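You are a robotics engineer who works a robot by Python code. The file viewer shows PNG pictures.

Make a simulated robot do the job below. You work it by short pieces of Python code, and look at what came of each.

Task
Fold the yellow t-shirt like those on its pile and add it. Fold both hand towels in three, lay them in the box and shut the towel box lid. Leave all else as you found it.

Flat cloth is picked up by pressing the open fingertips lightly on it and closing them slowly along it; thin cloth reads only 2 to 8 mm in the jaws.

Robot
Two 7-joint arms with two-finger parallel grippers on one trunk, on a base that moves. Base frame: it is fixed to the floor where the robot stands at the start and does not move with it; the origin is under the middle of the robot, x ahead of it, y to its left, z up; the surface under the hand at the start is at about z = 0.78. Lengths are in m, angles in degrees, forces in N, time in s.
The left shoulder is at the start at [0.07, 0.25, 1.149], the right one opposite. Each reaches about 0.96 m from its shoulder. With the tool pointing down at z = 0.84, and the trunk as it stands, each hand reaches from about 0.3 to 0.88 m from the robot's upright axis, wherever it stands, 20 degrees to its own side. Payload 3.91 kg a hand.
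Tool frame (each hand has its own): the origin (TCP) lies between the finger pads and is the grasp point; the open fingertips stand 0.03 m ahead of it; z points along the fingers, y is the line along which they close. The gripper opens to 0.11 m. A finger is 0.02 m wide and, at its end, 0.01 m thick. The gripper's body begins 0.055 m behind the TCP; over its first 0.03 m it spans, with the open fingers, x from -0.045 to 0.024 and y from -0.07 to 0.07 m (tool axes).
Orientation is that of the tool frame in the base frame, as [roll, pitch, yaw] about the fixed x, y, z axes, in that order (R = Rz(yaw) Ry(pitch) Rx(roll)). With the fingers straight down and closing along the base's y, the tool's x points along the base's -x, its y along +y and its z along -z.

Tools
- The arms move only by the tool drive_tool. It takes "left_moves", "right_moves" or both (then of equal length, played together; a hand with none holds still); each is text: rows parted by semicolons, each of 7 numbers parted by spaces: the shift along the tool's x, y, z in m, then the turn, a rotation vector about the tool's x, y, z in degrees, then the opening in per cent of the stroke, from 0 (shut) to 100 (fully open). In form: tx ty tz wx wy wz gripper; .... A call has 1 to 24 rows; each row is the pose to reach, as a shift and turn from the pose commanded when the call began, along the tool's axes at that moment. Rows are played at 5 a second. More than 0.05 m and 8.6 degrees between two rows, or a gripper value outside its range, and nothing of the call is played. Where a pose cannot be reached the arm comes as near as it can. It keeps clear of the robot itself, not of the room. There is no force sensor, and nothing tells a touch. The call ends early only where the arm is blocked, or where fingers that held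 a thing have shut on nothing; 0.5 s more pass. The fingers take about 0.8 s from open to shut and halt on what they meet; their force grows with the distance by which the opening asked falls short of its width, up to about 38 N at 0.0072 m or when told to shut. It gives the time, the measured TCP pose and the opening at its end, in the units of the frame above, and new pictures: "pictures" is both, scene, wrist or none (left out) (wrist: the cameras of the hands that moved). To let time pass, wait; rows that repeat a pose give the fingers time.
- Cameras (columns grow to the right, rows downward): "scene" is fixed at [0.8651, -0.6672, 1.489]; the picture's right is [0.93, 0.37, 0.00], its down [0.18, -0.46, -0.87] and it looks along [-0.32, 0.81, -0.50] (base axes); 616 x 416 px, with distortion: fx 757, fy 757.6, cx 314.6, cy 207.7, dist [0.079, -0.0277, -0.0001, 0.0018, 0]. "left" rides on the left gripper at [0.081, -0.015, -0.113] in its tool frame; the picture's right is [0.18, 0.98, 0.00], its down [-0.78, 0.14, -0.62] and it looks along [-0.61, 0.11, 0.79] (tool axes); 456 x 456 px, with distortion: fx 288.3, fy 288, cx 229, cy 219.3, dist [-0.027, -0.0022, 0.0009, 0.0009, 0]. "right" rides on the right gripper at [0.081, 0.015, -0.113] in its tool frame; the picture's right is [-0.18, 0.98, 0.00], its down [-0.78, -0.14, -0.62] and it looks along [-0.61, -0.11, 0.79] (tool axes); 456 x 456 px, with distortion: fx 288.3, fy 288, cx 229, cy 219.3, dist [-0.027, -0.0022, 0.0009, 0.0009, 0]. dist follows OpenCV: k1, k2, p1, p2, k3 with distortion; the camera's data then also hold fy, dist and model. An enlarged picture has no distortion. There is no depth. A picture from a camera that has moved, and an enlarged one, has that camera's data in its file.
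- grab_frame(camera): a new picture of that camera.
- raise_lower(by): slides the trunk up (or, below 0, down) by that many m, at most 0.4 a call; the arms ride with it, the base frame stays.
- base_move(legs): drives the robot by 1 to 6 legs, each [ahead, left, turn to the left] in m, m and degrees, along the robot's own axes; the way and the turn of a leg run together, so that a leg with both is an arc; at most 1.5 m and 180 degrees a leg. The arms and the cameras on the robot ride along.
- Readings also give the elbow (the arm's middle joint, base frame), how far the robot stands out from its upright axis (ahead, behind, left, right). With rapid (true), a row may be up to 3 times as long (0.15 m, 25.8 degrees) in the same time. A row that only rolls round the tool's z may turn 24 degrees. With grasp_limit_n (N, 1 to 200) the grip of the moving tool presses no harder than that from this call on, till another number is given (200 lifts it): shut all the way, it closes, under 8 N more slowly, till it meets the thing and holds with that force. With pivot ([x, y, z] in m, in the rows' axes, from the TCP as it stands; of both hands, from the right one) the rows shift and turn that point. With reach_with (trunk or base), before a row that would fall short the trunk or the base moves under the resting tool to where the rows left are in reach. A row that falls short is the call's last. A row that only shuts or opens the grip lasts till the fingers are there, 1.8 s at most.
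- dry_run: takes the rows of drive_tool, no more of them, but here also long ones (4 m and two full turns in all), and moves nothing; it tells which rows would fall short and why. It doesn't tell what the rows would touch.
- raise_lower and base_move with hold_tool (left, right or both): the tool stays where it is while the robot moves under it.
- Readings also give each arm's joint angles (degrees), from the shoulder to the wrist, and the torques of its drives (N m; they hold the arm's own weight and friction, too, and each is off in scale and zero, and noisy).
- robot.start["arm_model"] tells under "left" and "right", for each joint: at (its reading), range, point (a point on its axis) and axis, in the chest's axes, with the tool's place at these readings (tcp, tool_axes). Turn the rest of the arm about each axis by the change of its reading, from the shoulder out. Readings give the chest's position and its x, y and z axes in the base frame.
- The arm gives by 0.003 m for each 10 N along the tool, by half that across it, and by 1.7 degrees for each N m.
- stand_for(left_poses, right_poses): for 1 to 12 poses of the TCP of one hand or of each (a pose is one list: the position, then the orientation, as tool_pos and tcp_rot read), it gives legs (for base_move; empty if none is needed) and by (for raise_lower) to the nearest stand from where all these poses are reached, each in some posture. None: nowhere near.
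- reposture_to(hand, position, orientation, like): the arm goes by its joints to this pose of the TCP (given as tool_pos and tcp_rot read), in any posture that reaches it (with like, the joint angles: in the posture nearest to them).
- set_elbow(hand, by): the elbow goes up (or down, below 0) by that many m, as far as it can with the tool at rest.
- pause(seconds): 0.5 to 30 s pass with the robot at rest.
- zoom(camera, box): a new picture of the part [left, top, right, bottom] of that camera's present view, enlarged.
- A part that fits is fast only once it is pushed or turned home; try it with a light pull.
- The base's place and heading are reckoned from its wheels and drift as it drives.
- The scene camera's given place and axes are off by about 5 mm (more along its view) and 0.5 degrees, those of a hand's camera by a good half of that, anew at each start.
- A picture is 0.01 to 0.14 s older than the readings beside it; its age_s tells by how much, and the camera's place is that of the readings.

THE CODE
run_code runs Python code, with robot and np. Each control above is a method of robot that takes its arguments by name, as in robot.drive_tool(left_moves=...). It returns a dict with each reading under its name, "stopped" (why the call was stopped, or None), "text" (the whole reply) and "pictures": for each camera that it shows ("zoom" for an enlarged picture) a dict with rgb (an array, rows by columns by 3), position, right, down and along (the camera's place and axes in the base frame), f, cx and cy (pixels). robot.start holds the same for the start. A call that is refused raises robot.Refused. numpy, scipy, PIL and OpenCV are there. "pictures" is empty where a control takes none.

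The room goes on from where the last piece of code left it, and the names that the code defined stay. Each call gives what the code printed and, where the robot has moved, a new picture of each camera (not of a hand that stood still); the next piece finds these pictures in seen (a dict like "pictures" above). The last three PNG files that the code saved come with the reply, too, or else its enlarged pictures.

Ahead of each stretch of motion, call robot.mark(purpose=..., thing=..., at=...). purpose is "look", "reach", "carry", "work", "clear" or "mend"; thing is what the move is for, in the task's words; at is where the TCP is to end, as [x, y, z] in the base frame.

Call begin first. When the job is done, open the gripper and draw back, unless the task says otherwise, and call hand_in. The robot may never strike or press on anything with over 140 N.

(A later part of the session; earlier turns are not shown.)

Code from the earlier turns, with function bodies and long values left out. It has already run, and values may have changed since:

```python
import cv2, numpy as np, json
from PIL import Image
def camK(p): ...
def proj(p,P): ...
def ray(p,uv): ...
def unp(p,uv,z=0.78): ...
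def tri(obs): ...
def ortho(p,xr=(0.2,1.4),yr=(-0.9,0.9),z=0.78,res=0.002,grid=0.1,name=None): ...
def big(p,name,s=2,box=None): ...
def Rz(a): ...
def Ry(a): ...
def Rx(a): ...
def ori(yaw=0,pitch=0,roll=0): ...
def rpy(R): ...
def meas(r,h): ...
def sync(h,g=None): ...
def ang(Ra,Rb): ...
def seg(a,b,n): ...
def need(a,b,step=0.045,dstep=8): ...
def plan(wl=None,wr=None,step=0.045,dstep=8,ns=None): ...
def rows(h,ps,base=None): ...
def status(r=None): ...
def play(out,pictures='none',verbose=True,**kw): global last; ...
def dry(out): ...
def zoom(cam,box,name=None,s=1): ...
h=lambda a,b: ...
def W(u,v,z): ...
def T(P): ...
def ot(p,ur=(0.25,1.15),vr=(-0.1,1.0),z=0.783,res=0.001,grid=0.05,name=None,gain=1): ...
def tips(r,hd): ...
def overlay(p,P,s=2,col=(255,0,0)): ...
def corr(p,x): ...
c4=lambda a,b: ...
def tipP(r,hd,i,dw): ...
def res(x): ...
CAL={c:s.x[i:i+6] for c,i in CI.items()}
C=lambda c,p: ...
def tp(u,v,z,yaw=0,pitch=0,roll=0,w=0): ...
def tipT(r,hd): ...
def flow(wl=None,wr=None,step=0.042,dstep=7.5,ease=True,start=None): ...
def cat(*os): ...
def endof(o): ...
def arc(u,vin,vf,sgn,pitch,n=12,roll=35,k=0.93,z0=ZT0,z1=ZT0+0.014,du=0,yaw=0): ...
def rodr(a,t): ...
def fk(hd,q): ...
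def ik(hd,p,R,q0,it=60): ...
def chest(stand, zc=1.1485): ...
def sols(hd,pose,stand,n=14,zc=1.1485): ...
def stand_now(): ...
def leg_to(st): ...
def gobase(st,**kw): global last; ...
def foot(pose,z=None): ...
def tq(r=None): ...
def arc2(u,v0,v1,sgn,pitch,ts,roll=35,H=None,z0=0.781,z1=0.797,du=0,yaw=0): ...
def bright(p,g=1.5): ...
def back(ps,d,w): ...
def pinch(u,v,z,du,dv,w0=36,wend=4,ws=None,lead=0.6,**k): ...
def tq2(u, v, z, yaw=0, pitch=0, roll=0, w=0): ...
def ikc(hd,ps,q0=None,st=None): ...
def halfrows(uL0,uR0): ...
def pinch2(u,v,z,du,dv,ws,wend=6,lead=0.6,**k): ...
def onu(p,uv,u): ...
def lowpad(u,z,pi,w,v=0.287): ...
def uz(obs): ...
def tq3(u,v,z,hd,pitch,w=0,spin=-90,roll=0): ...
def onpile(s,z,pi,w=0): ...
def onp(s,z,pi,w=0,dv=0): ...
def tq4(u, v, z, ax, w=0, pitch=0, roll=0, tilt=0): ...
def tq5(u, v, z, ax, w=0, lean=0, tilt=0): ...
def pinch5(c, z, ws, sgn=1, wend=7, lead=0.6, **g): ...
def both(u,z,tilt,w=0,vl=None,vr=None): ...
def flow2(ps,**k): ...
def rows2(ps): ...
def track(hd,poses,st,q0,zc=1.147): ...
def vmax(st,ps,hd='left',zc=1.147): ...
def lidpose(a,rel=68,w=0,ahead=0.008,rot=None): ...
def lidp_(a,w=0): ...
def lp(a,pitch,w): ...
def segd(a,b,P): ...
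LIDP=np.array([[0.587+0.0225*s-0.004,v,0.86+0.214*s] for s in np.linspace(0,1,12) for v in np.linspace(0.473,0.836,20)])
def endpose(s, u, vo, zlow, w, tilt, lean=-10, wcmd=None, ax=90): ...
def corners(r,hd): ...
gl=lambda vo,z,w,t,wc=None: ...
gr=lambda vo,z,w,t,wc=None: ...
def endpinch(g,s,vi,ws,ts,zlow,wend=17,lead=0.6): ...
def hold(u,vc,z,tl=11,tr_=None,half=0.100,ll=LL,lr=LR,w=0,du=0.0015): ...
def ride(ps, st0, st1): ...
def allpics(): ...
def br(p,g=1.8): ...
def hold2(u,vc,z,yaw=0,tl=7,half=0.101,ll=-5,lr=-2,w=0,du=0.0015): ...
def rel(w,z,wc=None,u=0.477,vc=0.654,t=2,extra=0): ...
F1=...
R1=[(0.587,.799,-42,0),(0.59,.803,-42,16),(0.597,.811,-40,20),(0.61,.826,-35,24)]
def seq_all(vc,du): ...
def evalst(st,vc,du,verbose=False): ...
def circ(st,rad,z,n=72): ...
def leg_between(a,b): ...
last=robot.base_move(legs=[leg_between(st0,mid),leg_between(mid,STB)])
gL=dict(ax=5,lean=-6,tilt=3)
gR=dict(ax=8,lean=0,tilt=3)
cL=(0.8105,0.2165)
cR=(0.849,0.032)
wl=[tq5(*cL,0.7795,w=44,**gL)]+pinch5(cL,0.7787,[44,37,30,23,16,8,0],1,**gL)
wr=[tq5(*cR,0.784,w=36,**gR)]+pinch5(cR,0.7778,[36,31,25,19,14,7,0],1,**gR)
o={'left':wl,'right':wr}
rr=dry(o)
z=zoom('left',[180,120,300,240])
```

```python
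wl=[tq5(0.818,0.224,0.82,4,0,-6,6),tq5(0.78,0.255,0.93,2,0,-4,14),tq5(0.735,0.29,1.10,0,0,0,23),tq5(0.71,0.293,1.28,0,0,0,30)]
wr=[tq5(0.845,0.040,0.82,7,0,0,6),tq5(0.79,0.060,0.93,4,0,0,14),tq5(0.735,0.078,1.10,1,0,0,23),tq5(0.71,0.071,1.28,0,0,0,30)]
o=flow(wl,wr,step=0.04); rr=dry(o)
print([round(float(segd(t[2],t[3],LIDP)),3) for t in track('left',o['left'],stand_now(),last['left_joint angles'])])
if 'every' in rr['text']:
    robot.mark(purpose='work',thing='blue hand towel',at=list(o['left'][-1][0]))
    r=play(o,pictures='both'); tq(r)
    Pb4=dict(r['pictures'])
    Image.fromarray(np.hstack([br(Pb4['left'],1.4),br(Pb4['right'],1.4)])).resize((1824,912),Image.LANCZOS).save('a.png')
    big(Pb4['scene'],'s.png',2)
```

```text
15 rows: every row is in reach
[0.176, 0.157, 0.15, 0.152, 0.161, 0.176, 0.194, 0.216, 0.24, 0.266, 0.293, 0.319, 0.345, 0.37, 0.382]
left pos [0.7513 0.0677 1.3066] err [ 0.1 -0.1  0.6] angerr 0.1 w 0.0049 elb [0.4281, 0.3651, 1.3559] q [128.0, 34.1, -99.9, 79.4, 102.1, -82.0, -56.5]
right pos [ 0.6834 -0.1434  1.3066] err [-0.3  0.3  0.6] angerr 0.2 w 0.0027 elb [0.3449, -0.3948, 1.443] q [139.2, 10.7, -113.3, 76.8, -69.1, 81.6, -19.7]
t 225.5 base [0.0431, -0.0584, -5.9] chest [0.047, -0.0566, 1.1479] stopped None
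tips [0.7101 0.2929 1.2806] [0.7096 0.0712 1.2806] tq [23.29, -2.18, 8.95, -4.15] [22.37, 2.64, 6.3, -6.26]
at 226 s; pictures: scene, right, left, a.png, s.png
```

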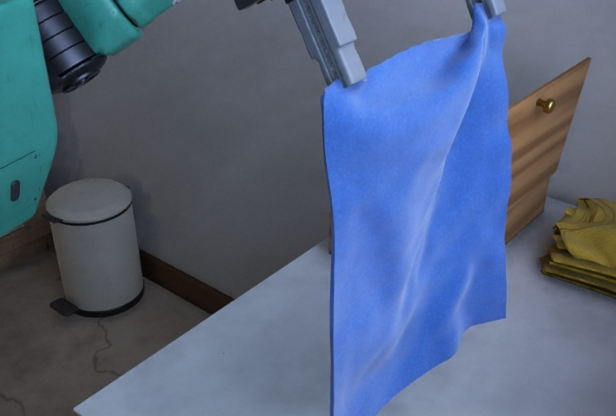

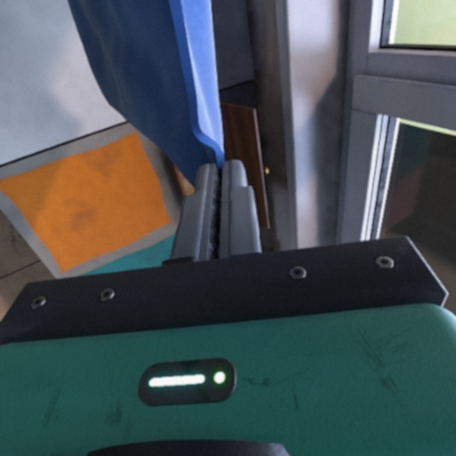

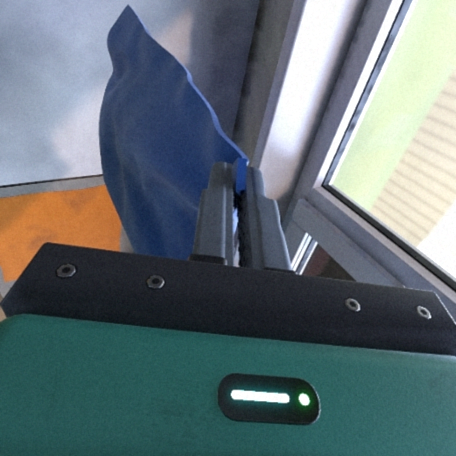

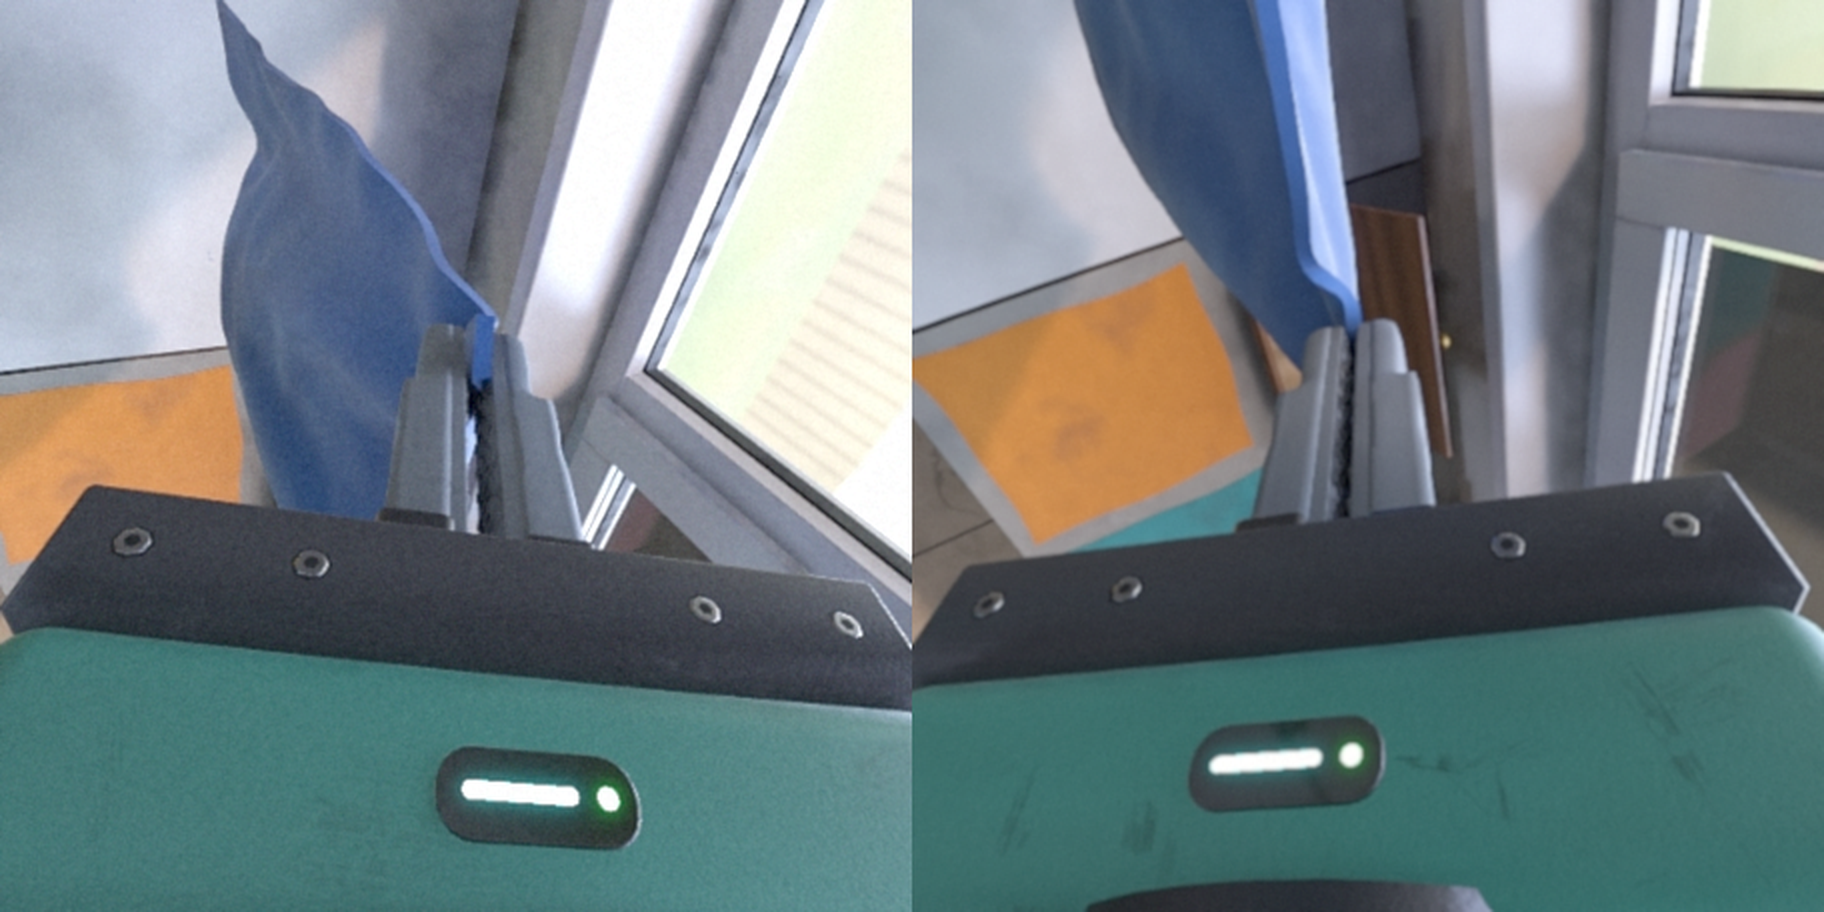

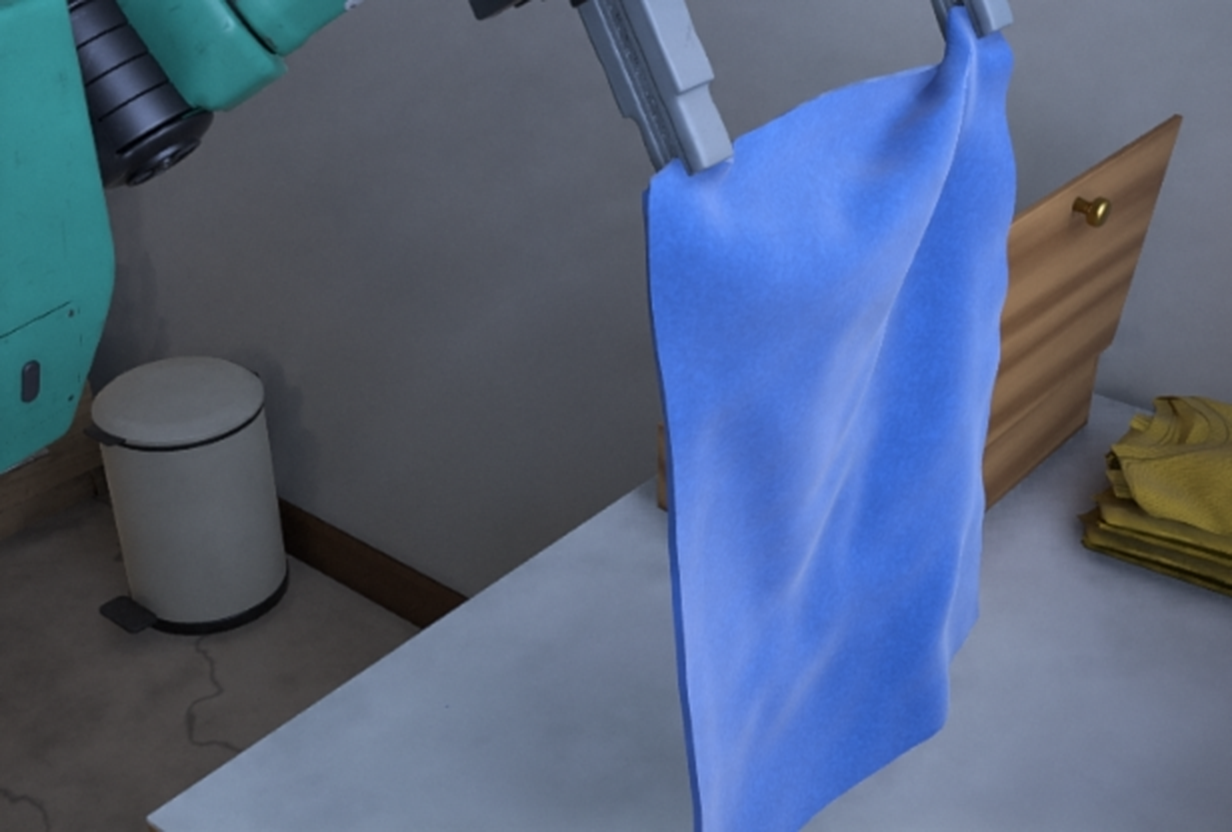

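```python
S=robot.grab_frame(camera='scene')['pictures']['scene']; Lp=robot.grab_frame(camera='left')['pictures']['left']; Rp=robot.grab_frame(camera='right')['pictures']['right']
big(S,'s.png',2)
Image.fromarray(np.hstack([br(Lp,1.2),br(Rp,1.2)])).resize((1824,912),Image.LANCZOS).save('a.png')
z=zoom('scene',[300,0,540,162]); Image.fromarray(z['rgb']).resize((1232,832),Image.LANCZOS).save('z.png')
```

```text
at 230 s; pictures: s.png, a.png, z.png
```

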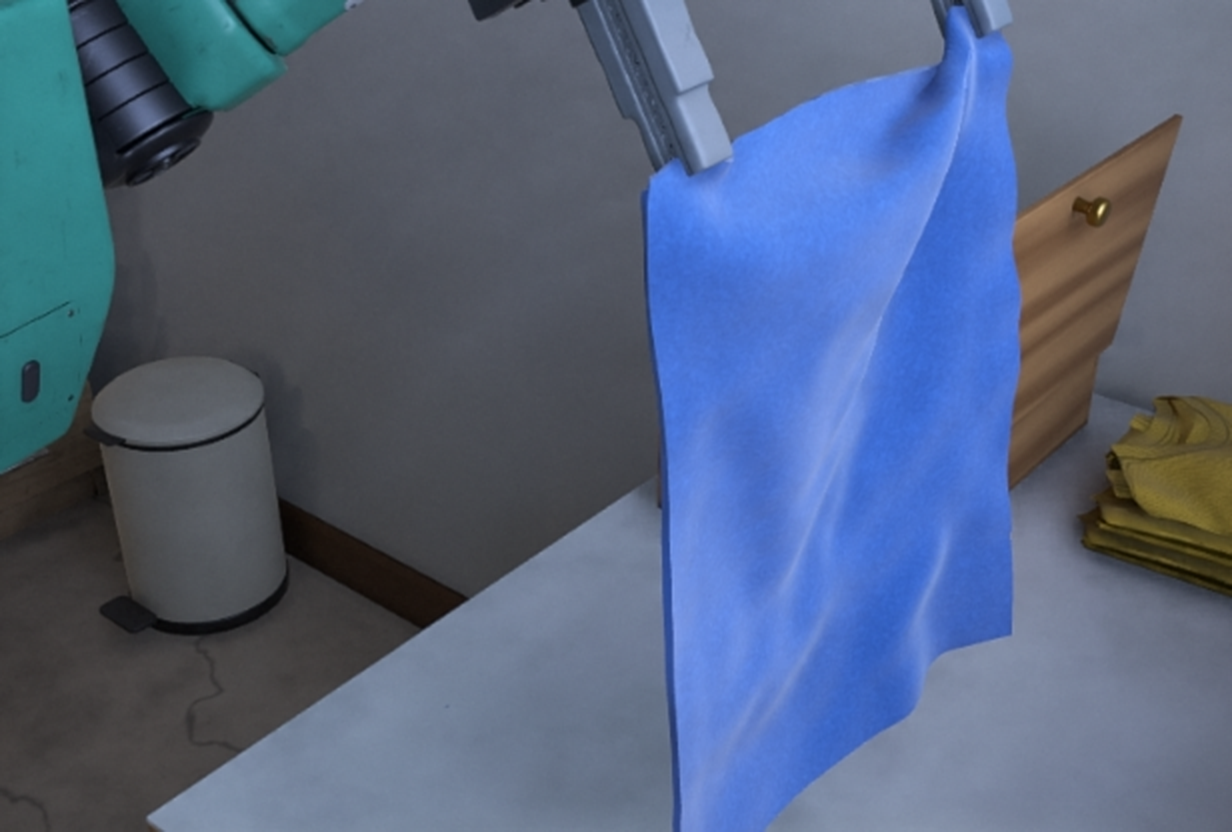

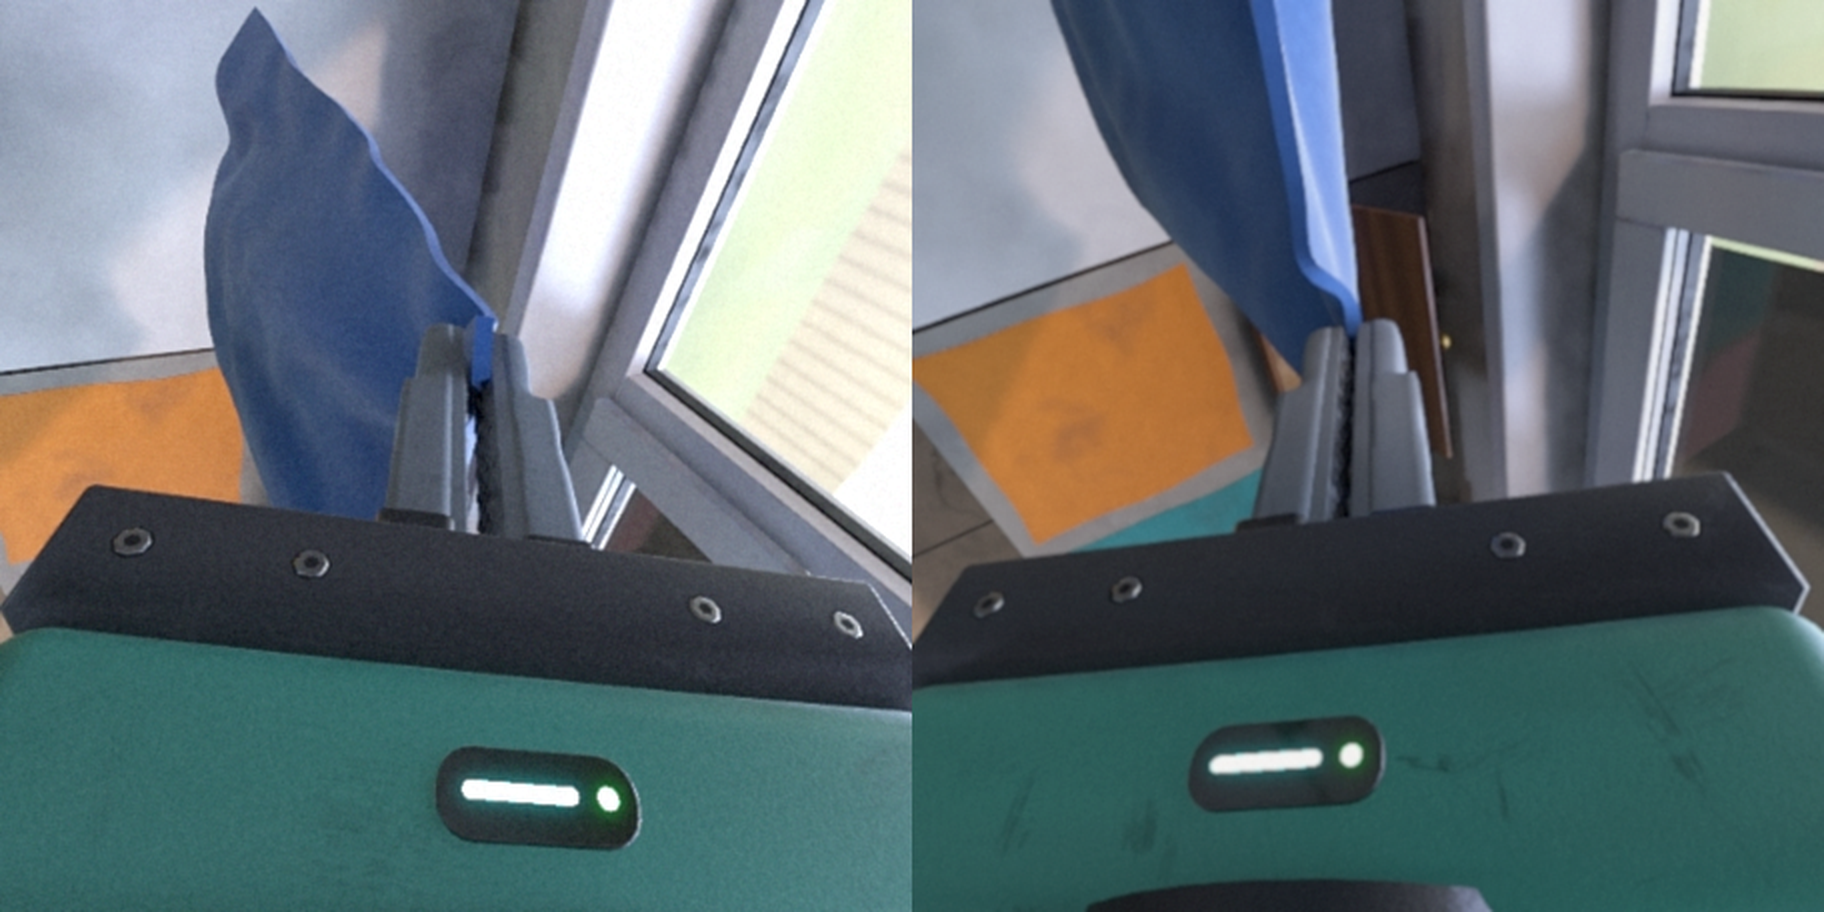

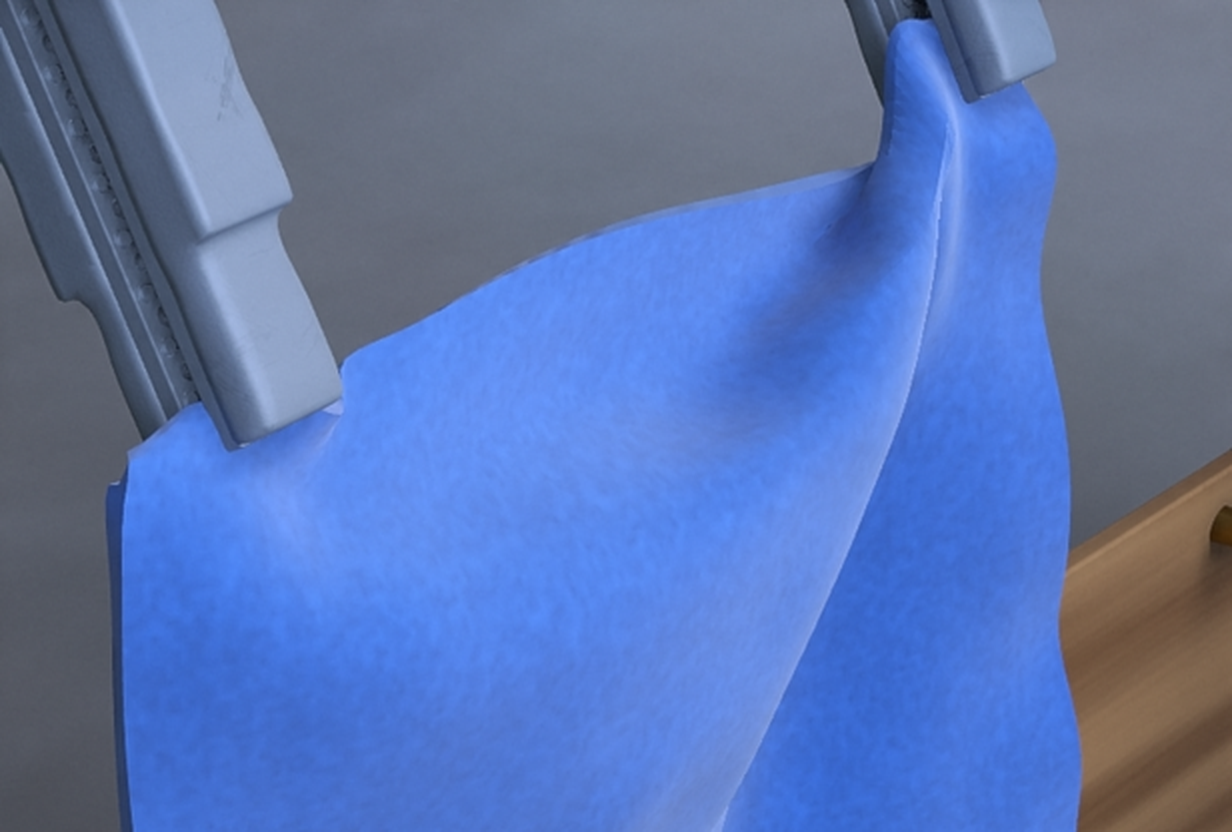

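```python
Sc=C('scene',S) if 'scene' in CAL else S
X,res=tri([(C('left',Lp),h(256,8)),(Sc,h(1012,634))]); print('BL',T(X).round(4),res)
for px in [(1012,634),(935,660),(912,712),(850,752),(768,830),(645,192),(668,520),(678,830),(690,170),(982,36),(850,85),(938,66),(1012,50),(1018,280)]:
    print(px,onu(Sc,h(*px),0.715))
```

```text
BL [0.7464 0.3395 0.9121] [0.0011, 0.0011]
(1012, 634) [0.715  0.4154 0.8502]
(935, 660) [0.715  0.303  0.8992]
(912, 712) [0.715  0.2797 0.8744]
(850, 752) [0.715  0.2074 0.8941]
(768, 830) [0.715  0.126  0.8983]
(645, 192) [0.715  0.0228 1.2864]
(668, 520) [0.715  0.0379 1.1394]
(678, 830) [0.715  0.0475 0.9598]
(690, 170) [0.715  0.0491 1.2867]
(982, 36) [0.715  0.2715 1.2846]
(850, 85) [0.715  0.1575 1.2908]
(938, 66) [0.715  0.2319 1.2804]
(1012, 50) [0.715  0.3049 1.2702]
(1018, 280) [0.715  0.3492 1.1334]
at 230 s; pictures: none, as the robot has not moved
```

```python
Lc=C('left',Lp)
edgeS=np.array([(1012,634),(960,648),(935,660),(922,690),(912,712),(880,730),(850,752),(810,790),(768,830)],float)
dens=np.vstack([np.linspace(a,b,30) for a,b in zip(edgeS[:-1],edgeS[1:])])
for px in [(256,8),(218,70),(230,140),(210,200),(205,250),(208,310),(215,350)]:
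    best=None
    for z in np.arange(0.85,0.95,0.001):
        P=unp(Lc,h(*px),z); q=(proj(Sc,P[None])[0]+0.5)*2-0.5; d=np.linalg.norm(dens-q,axis=1).min()
        if best is None or d<best[0]: best=(round(d,1),T(P).round(3),q.round(0))
    print(px,best)
```

```text
(256, 8) (np.float64(3.8), array([0.747, 0.34 , 0.913]), array([1016.,  633.]))
(218, 70) (np.float64(0.4), array([0.722, 0.3  , 0.908]), array([944., 655.]))
(230, 140) (np.float64(0.2), array([0.729, 0.253, 0.903]), array([914., 708.]))
(210, 200) (np.float64(0.9), array([0.713, 0.204, 0.891]), array([844., 758.]))
(205, 250) (np.float64(0.7), array([0.708, 0.16 , 0.884]), array([791., 808.]))
(208, 310) (np.float64(33.4), array([0.703, 0.114, 0.904]), array([735., 825.]))
(215, 350) (np.float64(64.8), array([0.701, 0.088, 0.929]), array([705., 816.]))
at 230 s; pictures: none, as the robot has not moved
```

```python
VL,VR=0.287,0.064; DU=0.03; OL,OR=-0.010,0.024
def bo(u,z,t,phi=0,w=0,k=1,vl=None,vr=None):
    s,c=np.sin(np.radians(phi)),np.cos(np.radians(phi))
    return (tq5(u+DU+k*OL*s,vl or VL,z+k*OL*c,0,w,0,t),tq5(u+DU+k*OR*s,vr or VR,z+k*OR*c,0,w,0,t))
way=[bo(0.755,1.245,30,k=0.9),bo(0.775,1.19,30),bo(0.762,1.165,30),bo(0.72,1.128,30,-3),bo(0.60,1.012,28,-8),bo(0.50,0.912,22,-12),bo(0.445,0.86,12,-15)]
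o=flow2(way,step=0.03); rr=dry(o)
print([round(float(segd(t[2],t[3],LIDP)),3) for t in track('left',o['left'],stand_now(),last['left_joint angles'])])
if 'every' in rr['text']:
    r=play(o,pictures='both'); tq(r)
    Pb5=dict(r['pictures'])
    Image.fromarray(np.hstack([br(Pb5['left'],1.2),br(Pb5['right'],1.2)])).resize((1824,912),Image.LANCZOS).save('a.png')
    big(Pb5['scene'],'s.png',2)
```

```text
22 rows: every row is in reach
[0.375, 0.361, 0.345, 0.326, 0.307, 0.29, 0.279, 0.271, 0.263, 0.254, 0.246, 0.239, 0.233, 0.229, 0.227, 0.227, 0.229, 0.234, 0.24, 0.243, 0.246, 0.248]
left pos [0.535  0.1302 0.8795] err [-1.3  0.1 -0.2] angerr 0.5 w 0.0049 elb [0.4058, 0.4769, 1.2009] q [104.5, 54.8, -122.1, 129.1, 71.3, -63.5, -24.1]
right pos [ 0.4597 -0.0781  0.9131] err [-0.4  1.6  0.6] angerr 0.2 w 0.0027 elb [0.439, -0.3529, 1.3358] q [119.2, 3.1, -123.5, 121.1, -90.0, 55.8, 34.3]
t 234.4 base [0.0431, -0.0584, -5.9] chest [0.0461, -0.0556, 1.1498] stopped None
tips [0.4765 0.2866 0.8502] [0.468  0.0654 0.8838] tq [16.6, -1.93, 7.52, 0.02] [20.18, 2.6, 6.35, -1.2]
at 234 s; pictures: scene, right, left, a.png, s.png
```

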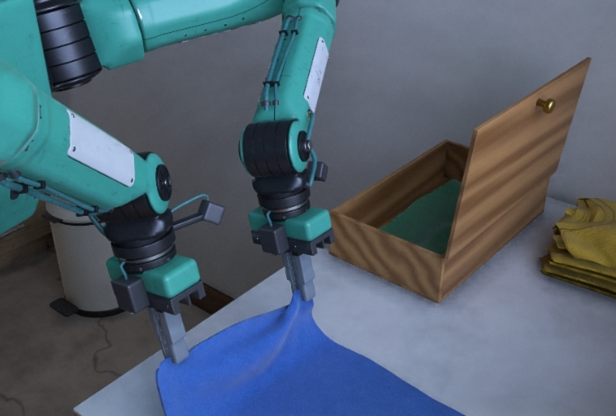

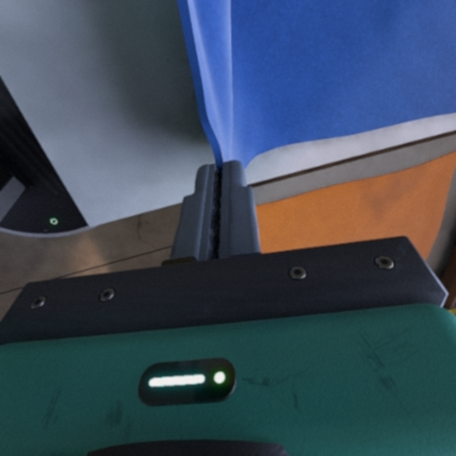

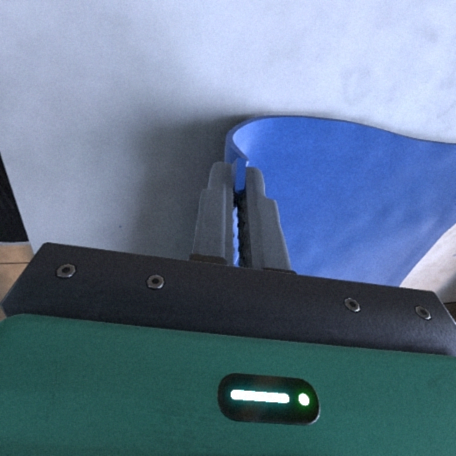

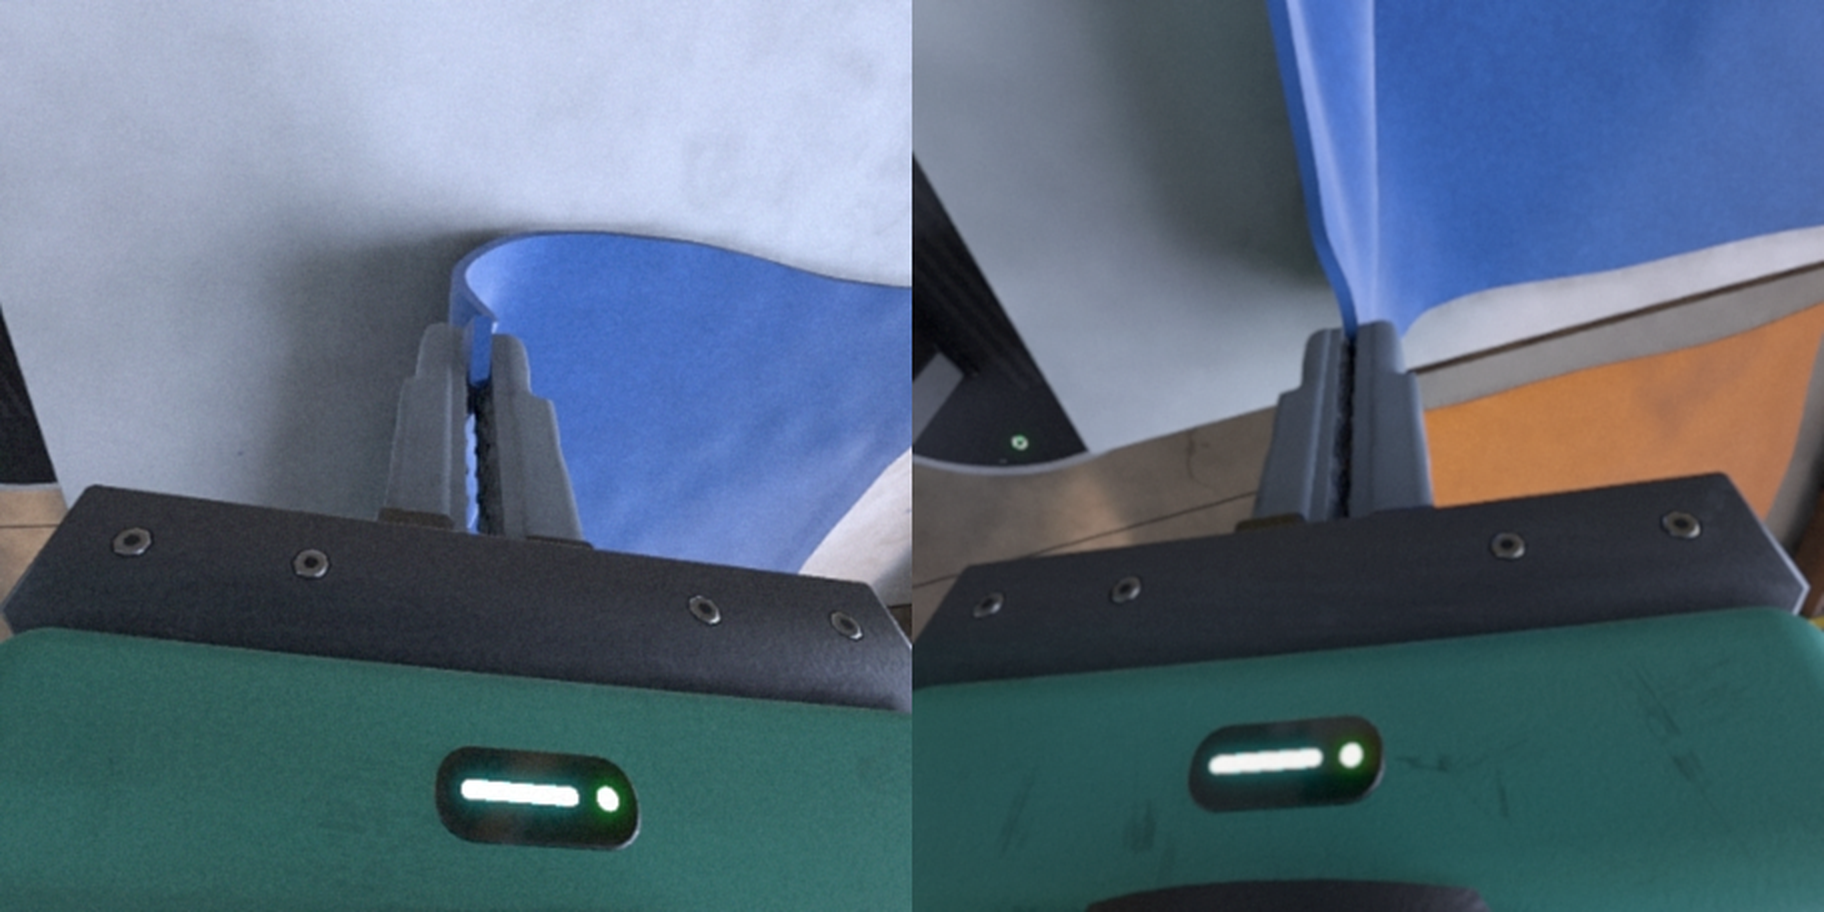

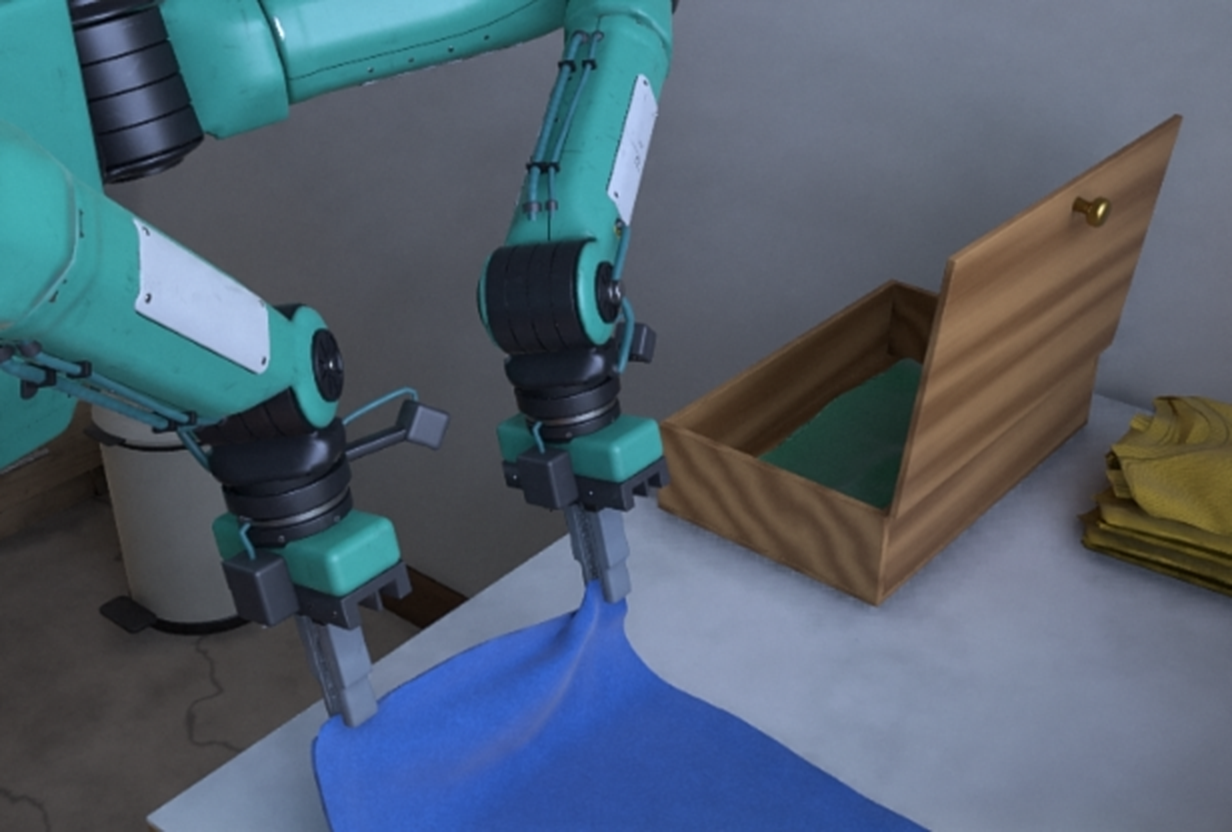

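```python
ot(C('left',Pb5['left']),(0.42,0.88),(-0.03,0.40),0.783,0.0006,0.02,'l_o.png',1.2)
ot(C('right',Pb5['right']),(0.42,0.88),(-0.03,0.40),0.783,0.0006,0.02,'r_o.png',1.2)
for px in [(910,449),(860,500),(802,567),(910,287),(800,273),(700,243),(600,232)]: print('L',px,T(unp(C('left',Pb5['left']),h(*px),0.783)).round(3))
for px in [(910,226),(800,247),(700,274),(600,287),(540,297)]: print('R',px,T(unp(C('right',Pb5['right']),h(*px),0.783)).round(3))
```

```text
L (910, 449) [0.8   0.195 0.783]
L (860, 500) [0.794 0.15  0.783]
L (802, 567) [0.793 0.079 0.783]
L (910, 287) [0.71  0.297 0.783]
L (800, 273) [0.643 0.297 0.783]
L (700, 243) [0.586 0.305 0.783]
L (600, 232) [0.542 0.304 0.783]
R (910, 226) [0.726 0.014 0.783]
R (800, 247) [0.662 0.018 0.783]
R (700, 274) [0.608 0.017 0.783]
R (600, 287) [0.556 0.024 0.783]
R (540, 297) [0.526 0.027 0.783]
at 234 s; pictures: l_o.png, r_o.png
```

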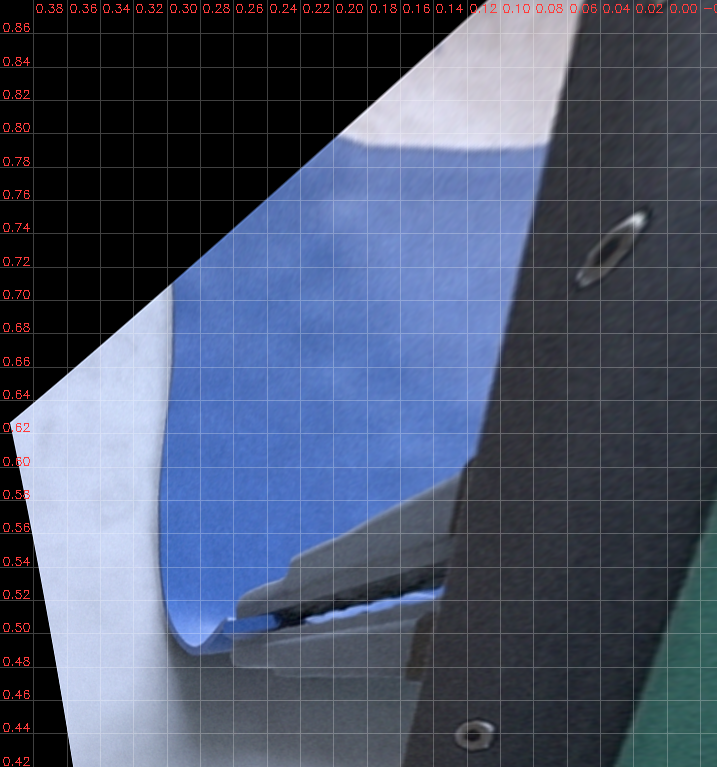

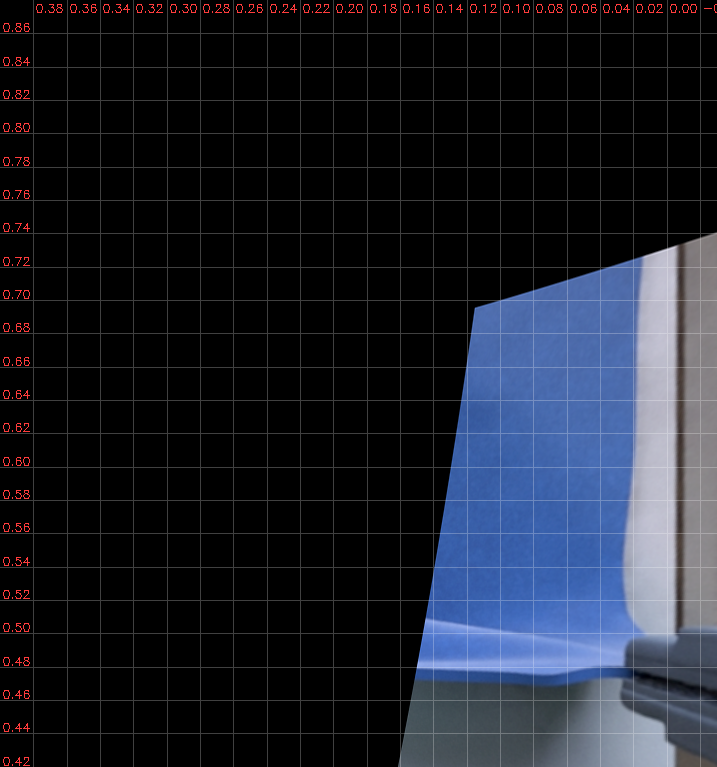

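```python
def bo2(u,z,t,phi,f,w=0):
    # f: 0..1 progress of the fold (sideways correction and skew)
    s,c=np.sin(np.radians(phi)),np.cos(np.radians(phi)); du=0.03-0.006*f
    return (tq5(u+du+OL*s+0.005*f,0.287-0.010*f,z+OL*c,0,w,0,t),tq5(u+du+OR*s-0.005*f,0.064-0.015*f,z+OR*c,0,w,0,t))
phis=[-6,8,22,38,54,68,80,88]; fs=[0.05,0.17,0.33,0.5,0.68,0.83,0.94,1]
way=[bo2(u,z,t,p,f) for (u,z,t),p,f in zip(F1,phis,fs)]
of=flow2(way,step=0.024,dstep=7.5)
orl=rows2([bo2(u,z,t,90,1,w) for u,z,t,w in R1])
o=cat(of,orl)
hov=(tq5(0.775,0.278,0.865,-2,40,0,-4),tq5(0.765,0.038,0.865,-2,40,0,-4))
oh=flow2([(tq5(0.675,0.277,0.862,0,32,0,-24),tq5(0.69,0.046,0.862,0,32,0,-24)),hov],start=endof(o),step=0.04,ease=False)
oo=cat(o,oh); rr=dry(oo)
print([round(float(segd(t[2],t[3],LIDP)),3) for t in track('left',oo['left'],stand_now(),last['left_joint angles'])])
if 'every' in rr['text']:
    r=play(of,pictures='both'); tq(r)
    Pb6=dict(r['pictures'])
    Image.fromarray(np.hstack([br(Pb6['left'],1.2),br(Pb6['right'],1.2)])).resize((1824,912),Image.LANCZOS).save('a.png')
    big(Pb6['scene'],'s.png',2)
```

```text
19 rows: every row is in reach
[0.235, 0.209, 0.186, 0.166, 0.149, 0.136, 0.128, 0.125, 0.129, 0.134, 0.136, 0.136, 0.135, 0.132, 0.136, 0.142, 0.146, 0.149, 0.153]
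left pos [0.6764 0.0741 0.8215] err [-0.4 -0.7  0.6] angerr 0.3 w 0.0046 elb [0.5311, 0.248, 1.1228] q [87.7, 17.3, -118.9, 56.7, 121.9, -102.6, -67.1]
right pos [ 0.6296 -0.1489  0.8226] err [-0.8  0.8  0.5] angerr 0.4 w 0.0027 elb [0.476, -0.3988, 1.1118] q [86.0, 9.3, -114.7, 57.7, -44.5, 90.6, -38.3]
t 236.8 base [0.0431, -0.0584, -5.9] chest [0.0478, -0.057, 1.148] stopped None
tips [0.6018 0.2761 0.7992] [0.6251 0.0497 0.8002] tq [28.83, 1.86, 6.21, -2.37] [29.17, 0.44, 7.34, -1.64]
at 237 s; pictures: scene, right, left, a.png, s.png
```

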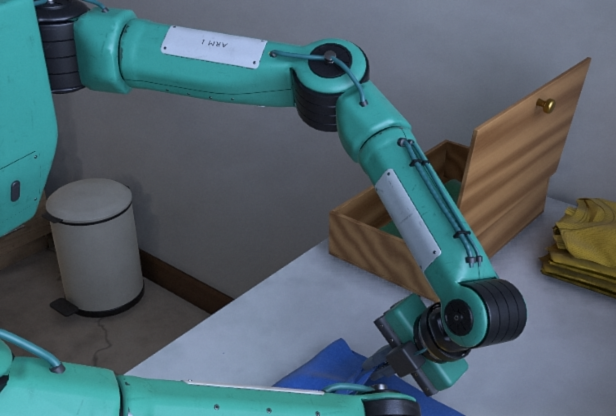

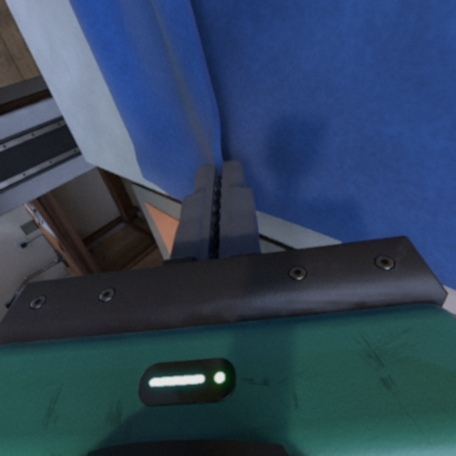

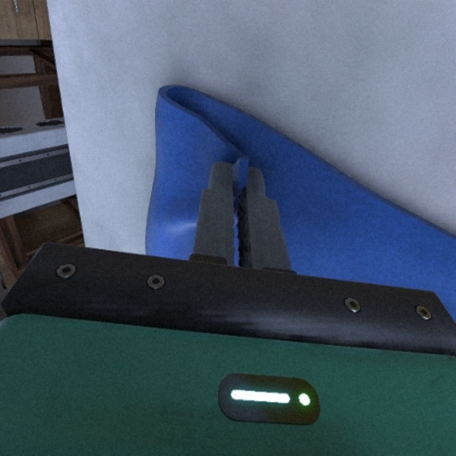

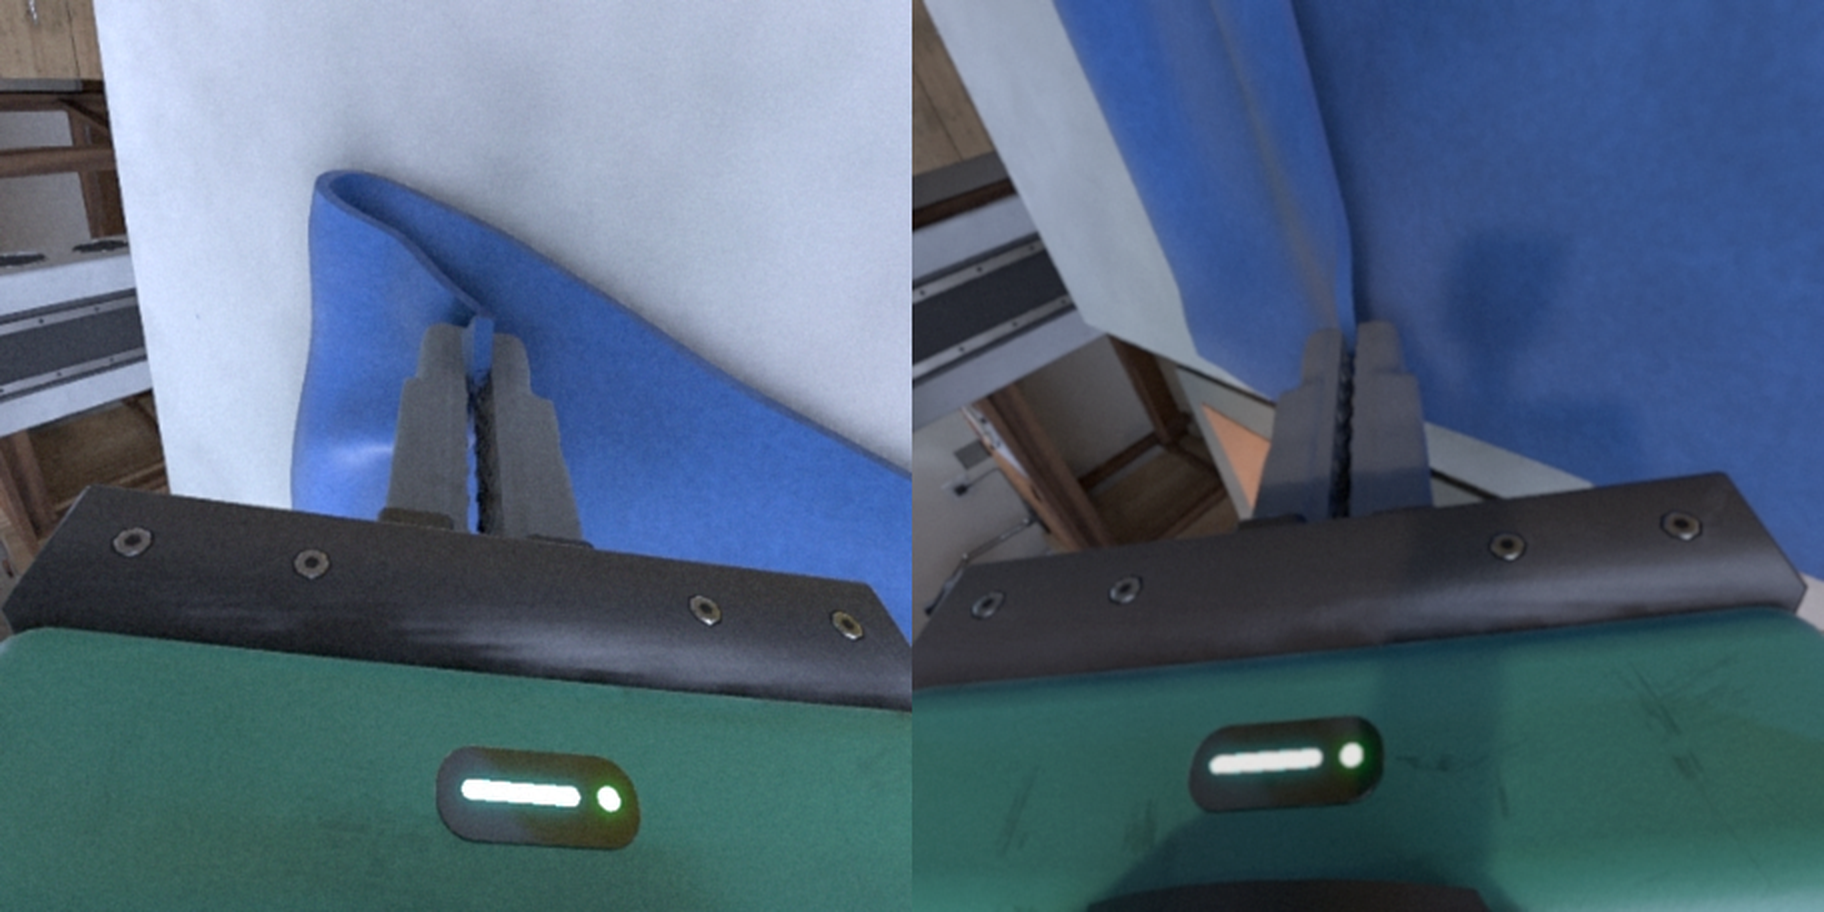

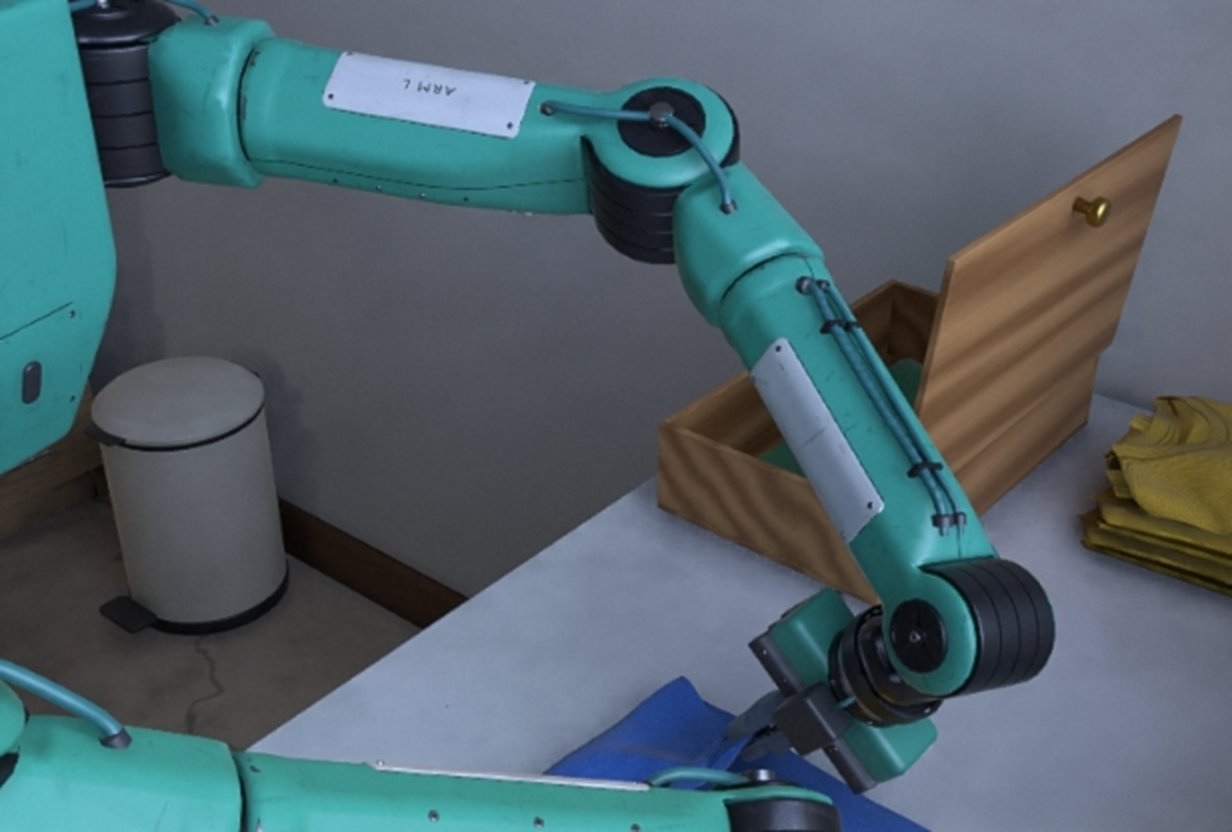

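```python
for px in [(316,185),(310,330),(292,470)]: print('L',px,T(unp(C('left',Pb6['left']),h(*px),0.797)).round(3))
for px in [(285,352),(268,290),(200,140),(145,5)]: print('R',px,T(unp(C('right',Pb6['right']),h(*px),0.797)).round(3))
for px in [(500,232),(700,358),(908,470)]: print('L edge',px,T(unp(C('left',Pb6['left']),h(*px),0.781)).round(3))
for px in [(520,422),(680,483),(900,576)]: print('R edge',px,T(unp(C('right',Pb6['right']),h(*px),0.783)).round(3))
```

```text
L (316, 185) [0.53  0.3   0.797]
L (310, 330) [0.529 0.248 0.797]
L (292, 470) [0.519 0.17  0.797]
R (285, 352) [0.523 0.025 0.797]
R (268, 290) [0.53  0.054 0.797]
R (200, 140) [0.523 0.108 0.797]
R (145, 5) [0.522 0.146 0.797]
L edge (500, 232) [0.591 0.306 0.781]
L edge (700, 358) [0.655 0.3   0.781]
L edge (908, 470) [0.703 0.299 0.781]
R edge (520, 422) [0.635 0.018 0.783]
R edge (680, 483) [0.688 0.017 0.783]
R edge (900, 576) [0.739 0.014 0.783]
at 237 s; pictures: none, as the robot has not moved
```

```python
def bo3(u,z,t,w,dv=0.004):
    a,b=bo2(u,z,t,90,1,w); a[0]=a[0]+W(0,dv,0)-W(0,0,0); return a,b
orl=rows2([bo3(0.587,.799,-42,0,0.003),bo3(0.59,.803,-42,16),bo3(0.597,.810,-40,20),bo3(0.612,.82,-36,24)])
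oh=flow2([(tq5(0.68,0.279,0.85,0,32,0,-24),tq5(0.695,0.046,0.855,0,32,0,-24)),hov],start=endof(orl),step=0.04,ease=False)
oo=cat(orl,oh); rr=dry(oo)
if 'every' in rr['text']:
    r=play(oo,pictures='both'); tq(r)
    Pb7=dict(r['pictures'])
    ot(C('left',Pb7['left']),(0.48,0.88),(-0.03,0.37),0.783,0.0005,0.02,'l_o.png',1.2)
    ot(C('right',Pb7['right']),(0.58,0.88),(-0.06,0.24),0.783,0.0004,0.02,'r_o.png',1.2)
    big(Pb7['scene'],'s.png',2)
```

```text
9 rows: every row is in reach
left pos [0.8249 0.0286 0.8955] err [0.1 0.1 0.6] angerr 0.2 w 0.0407 elb [0.5341, 0.228, 1.1732] q [94.8, 14.4, -114.3, 49.4, 110.2, -79.5, -72.5]
right pos [ 0.7421 -0.197   0.8961] err [-0.2  0.1  1.2] angerr 0.1 w 0.0399 elb [0.469, -0.413, 1.2102] q [100.4, 11.4, -120.5, 64.2, -63.8, 71.6, -31.1]
t 239.8 base [0.0431, -0.0584, -5.9] chest [0.048, -0.0572, 1.1482] stopped None
tips [0.775  0.2781 0.8656] [0.7648 0.038  0.8662] tq [30.92, 0.35, 6.77, -2.51] [29.39, 0.03, 8.95, -3.18]
at 240 s; pictures: scene, right, left, l_o.png, r_o.png, s.png
```

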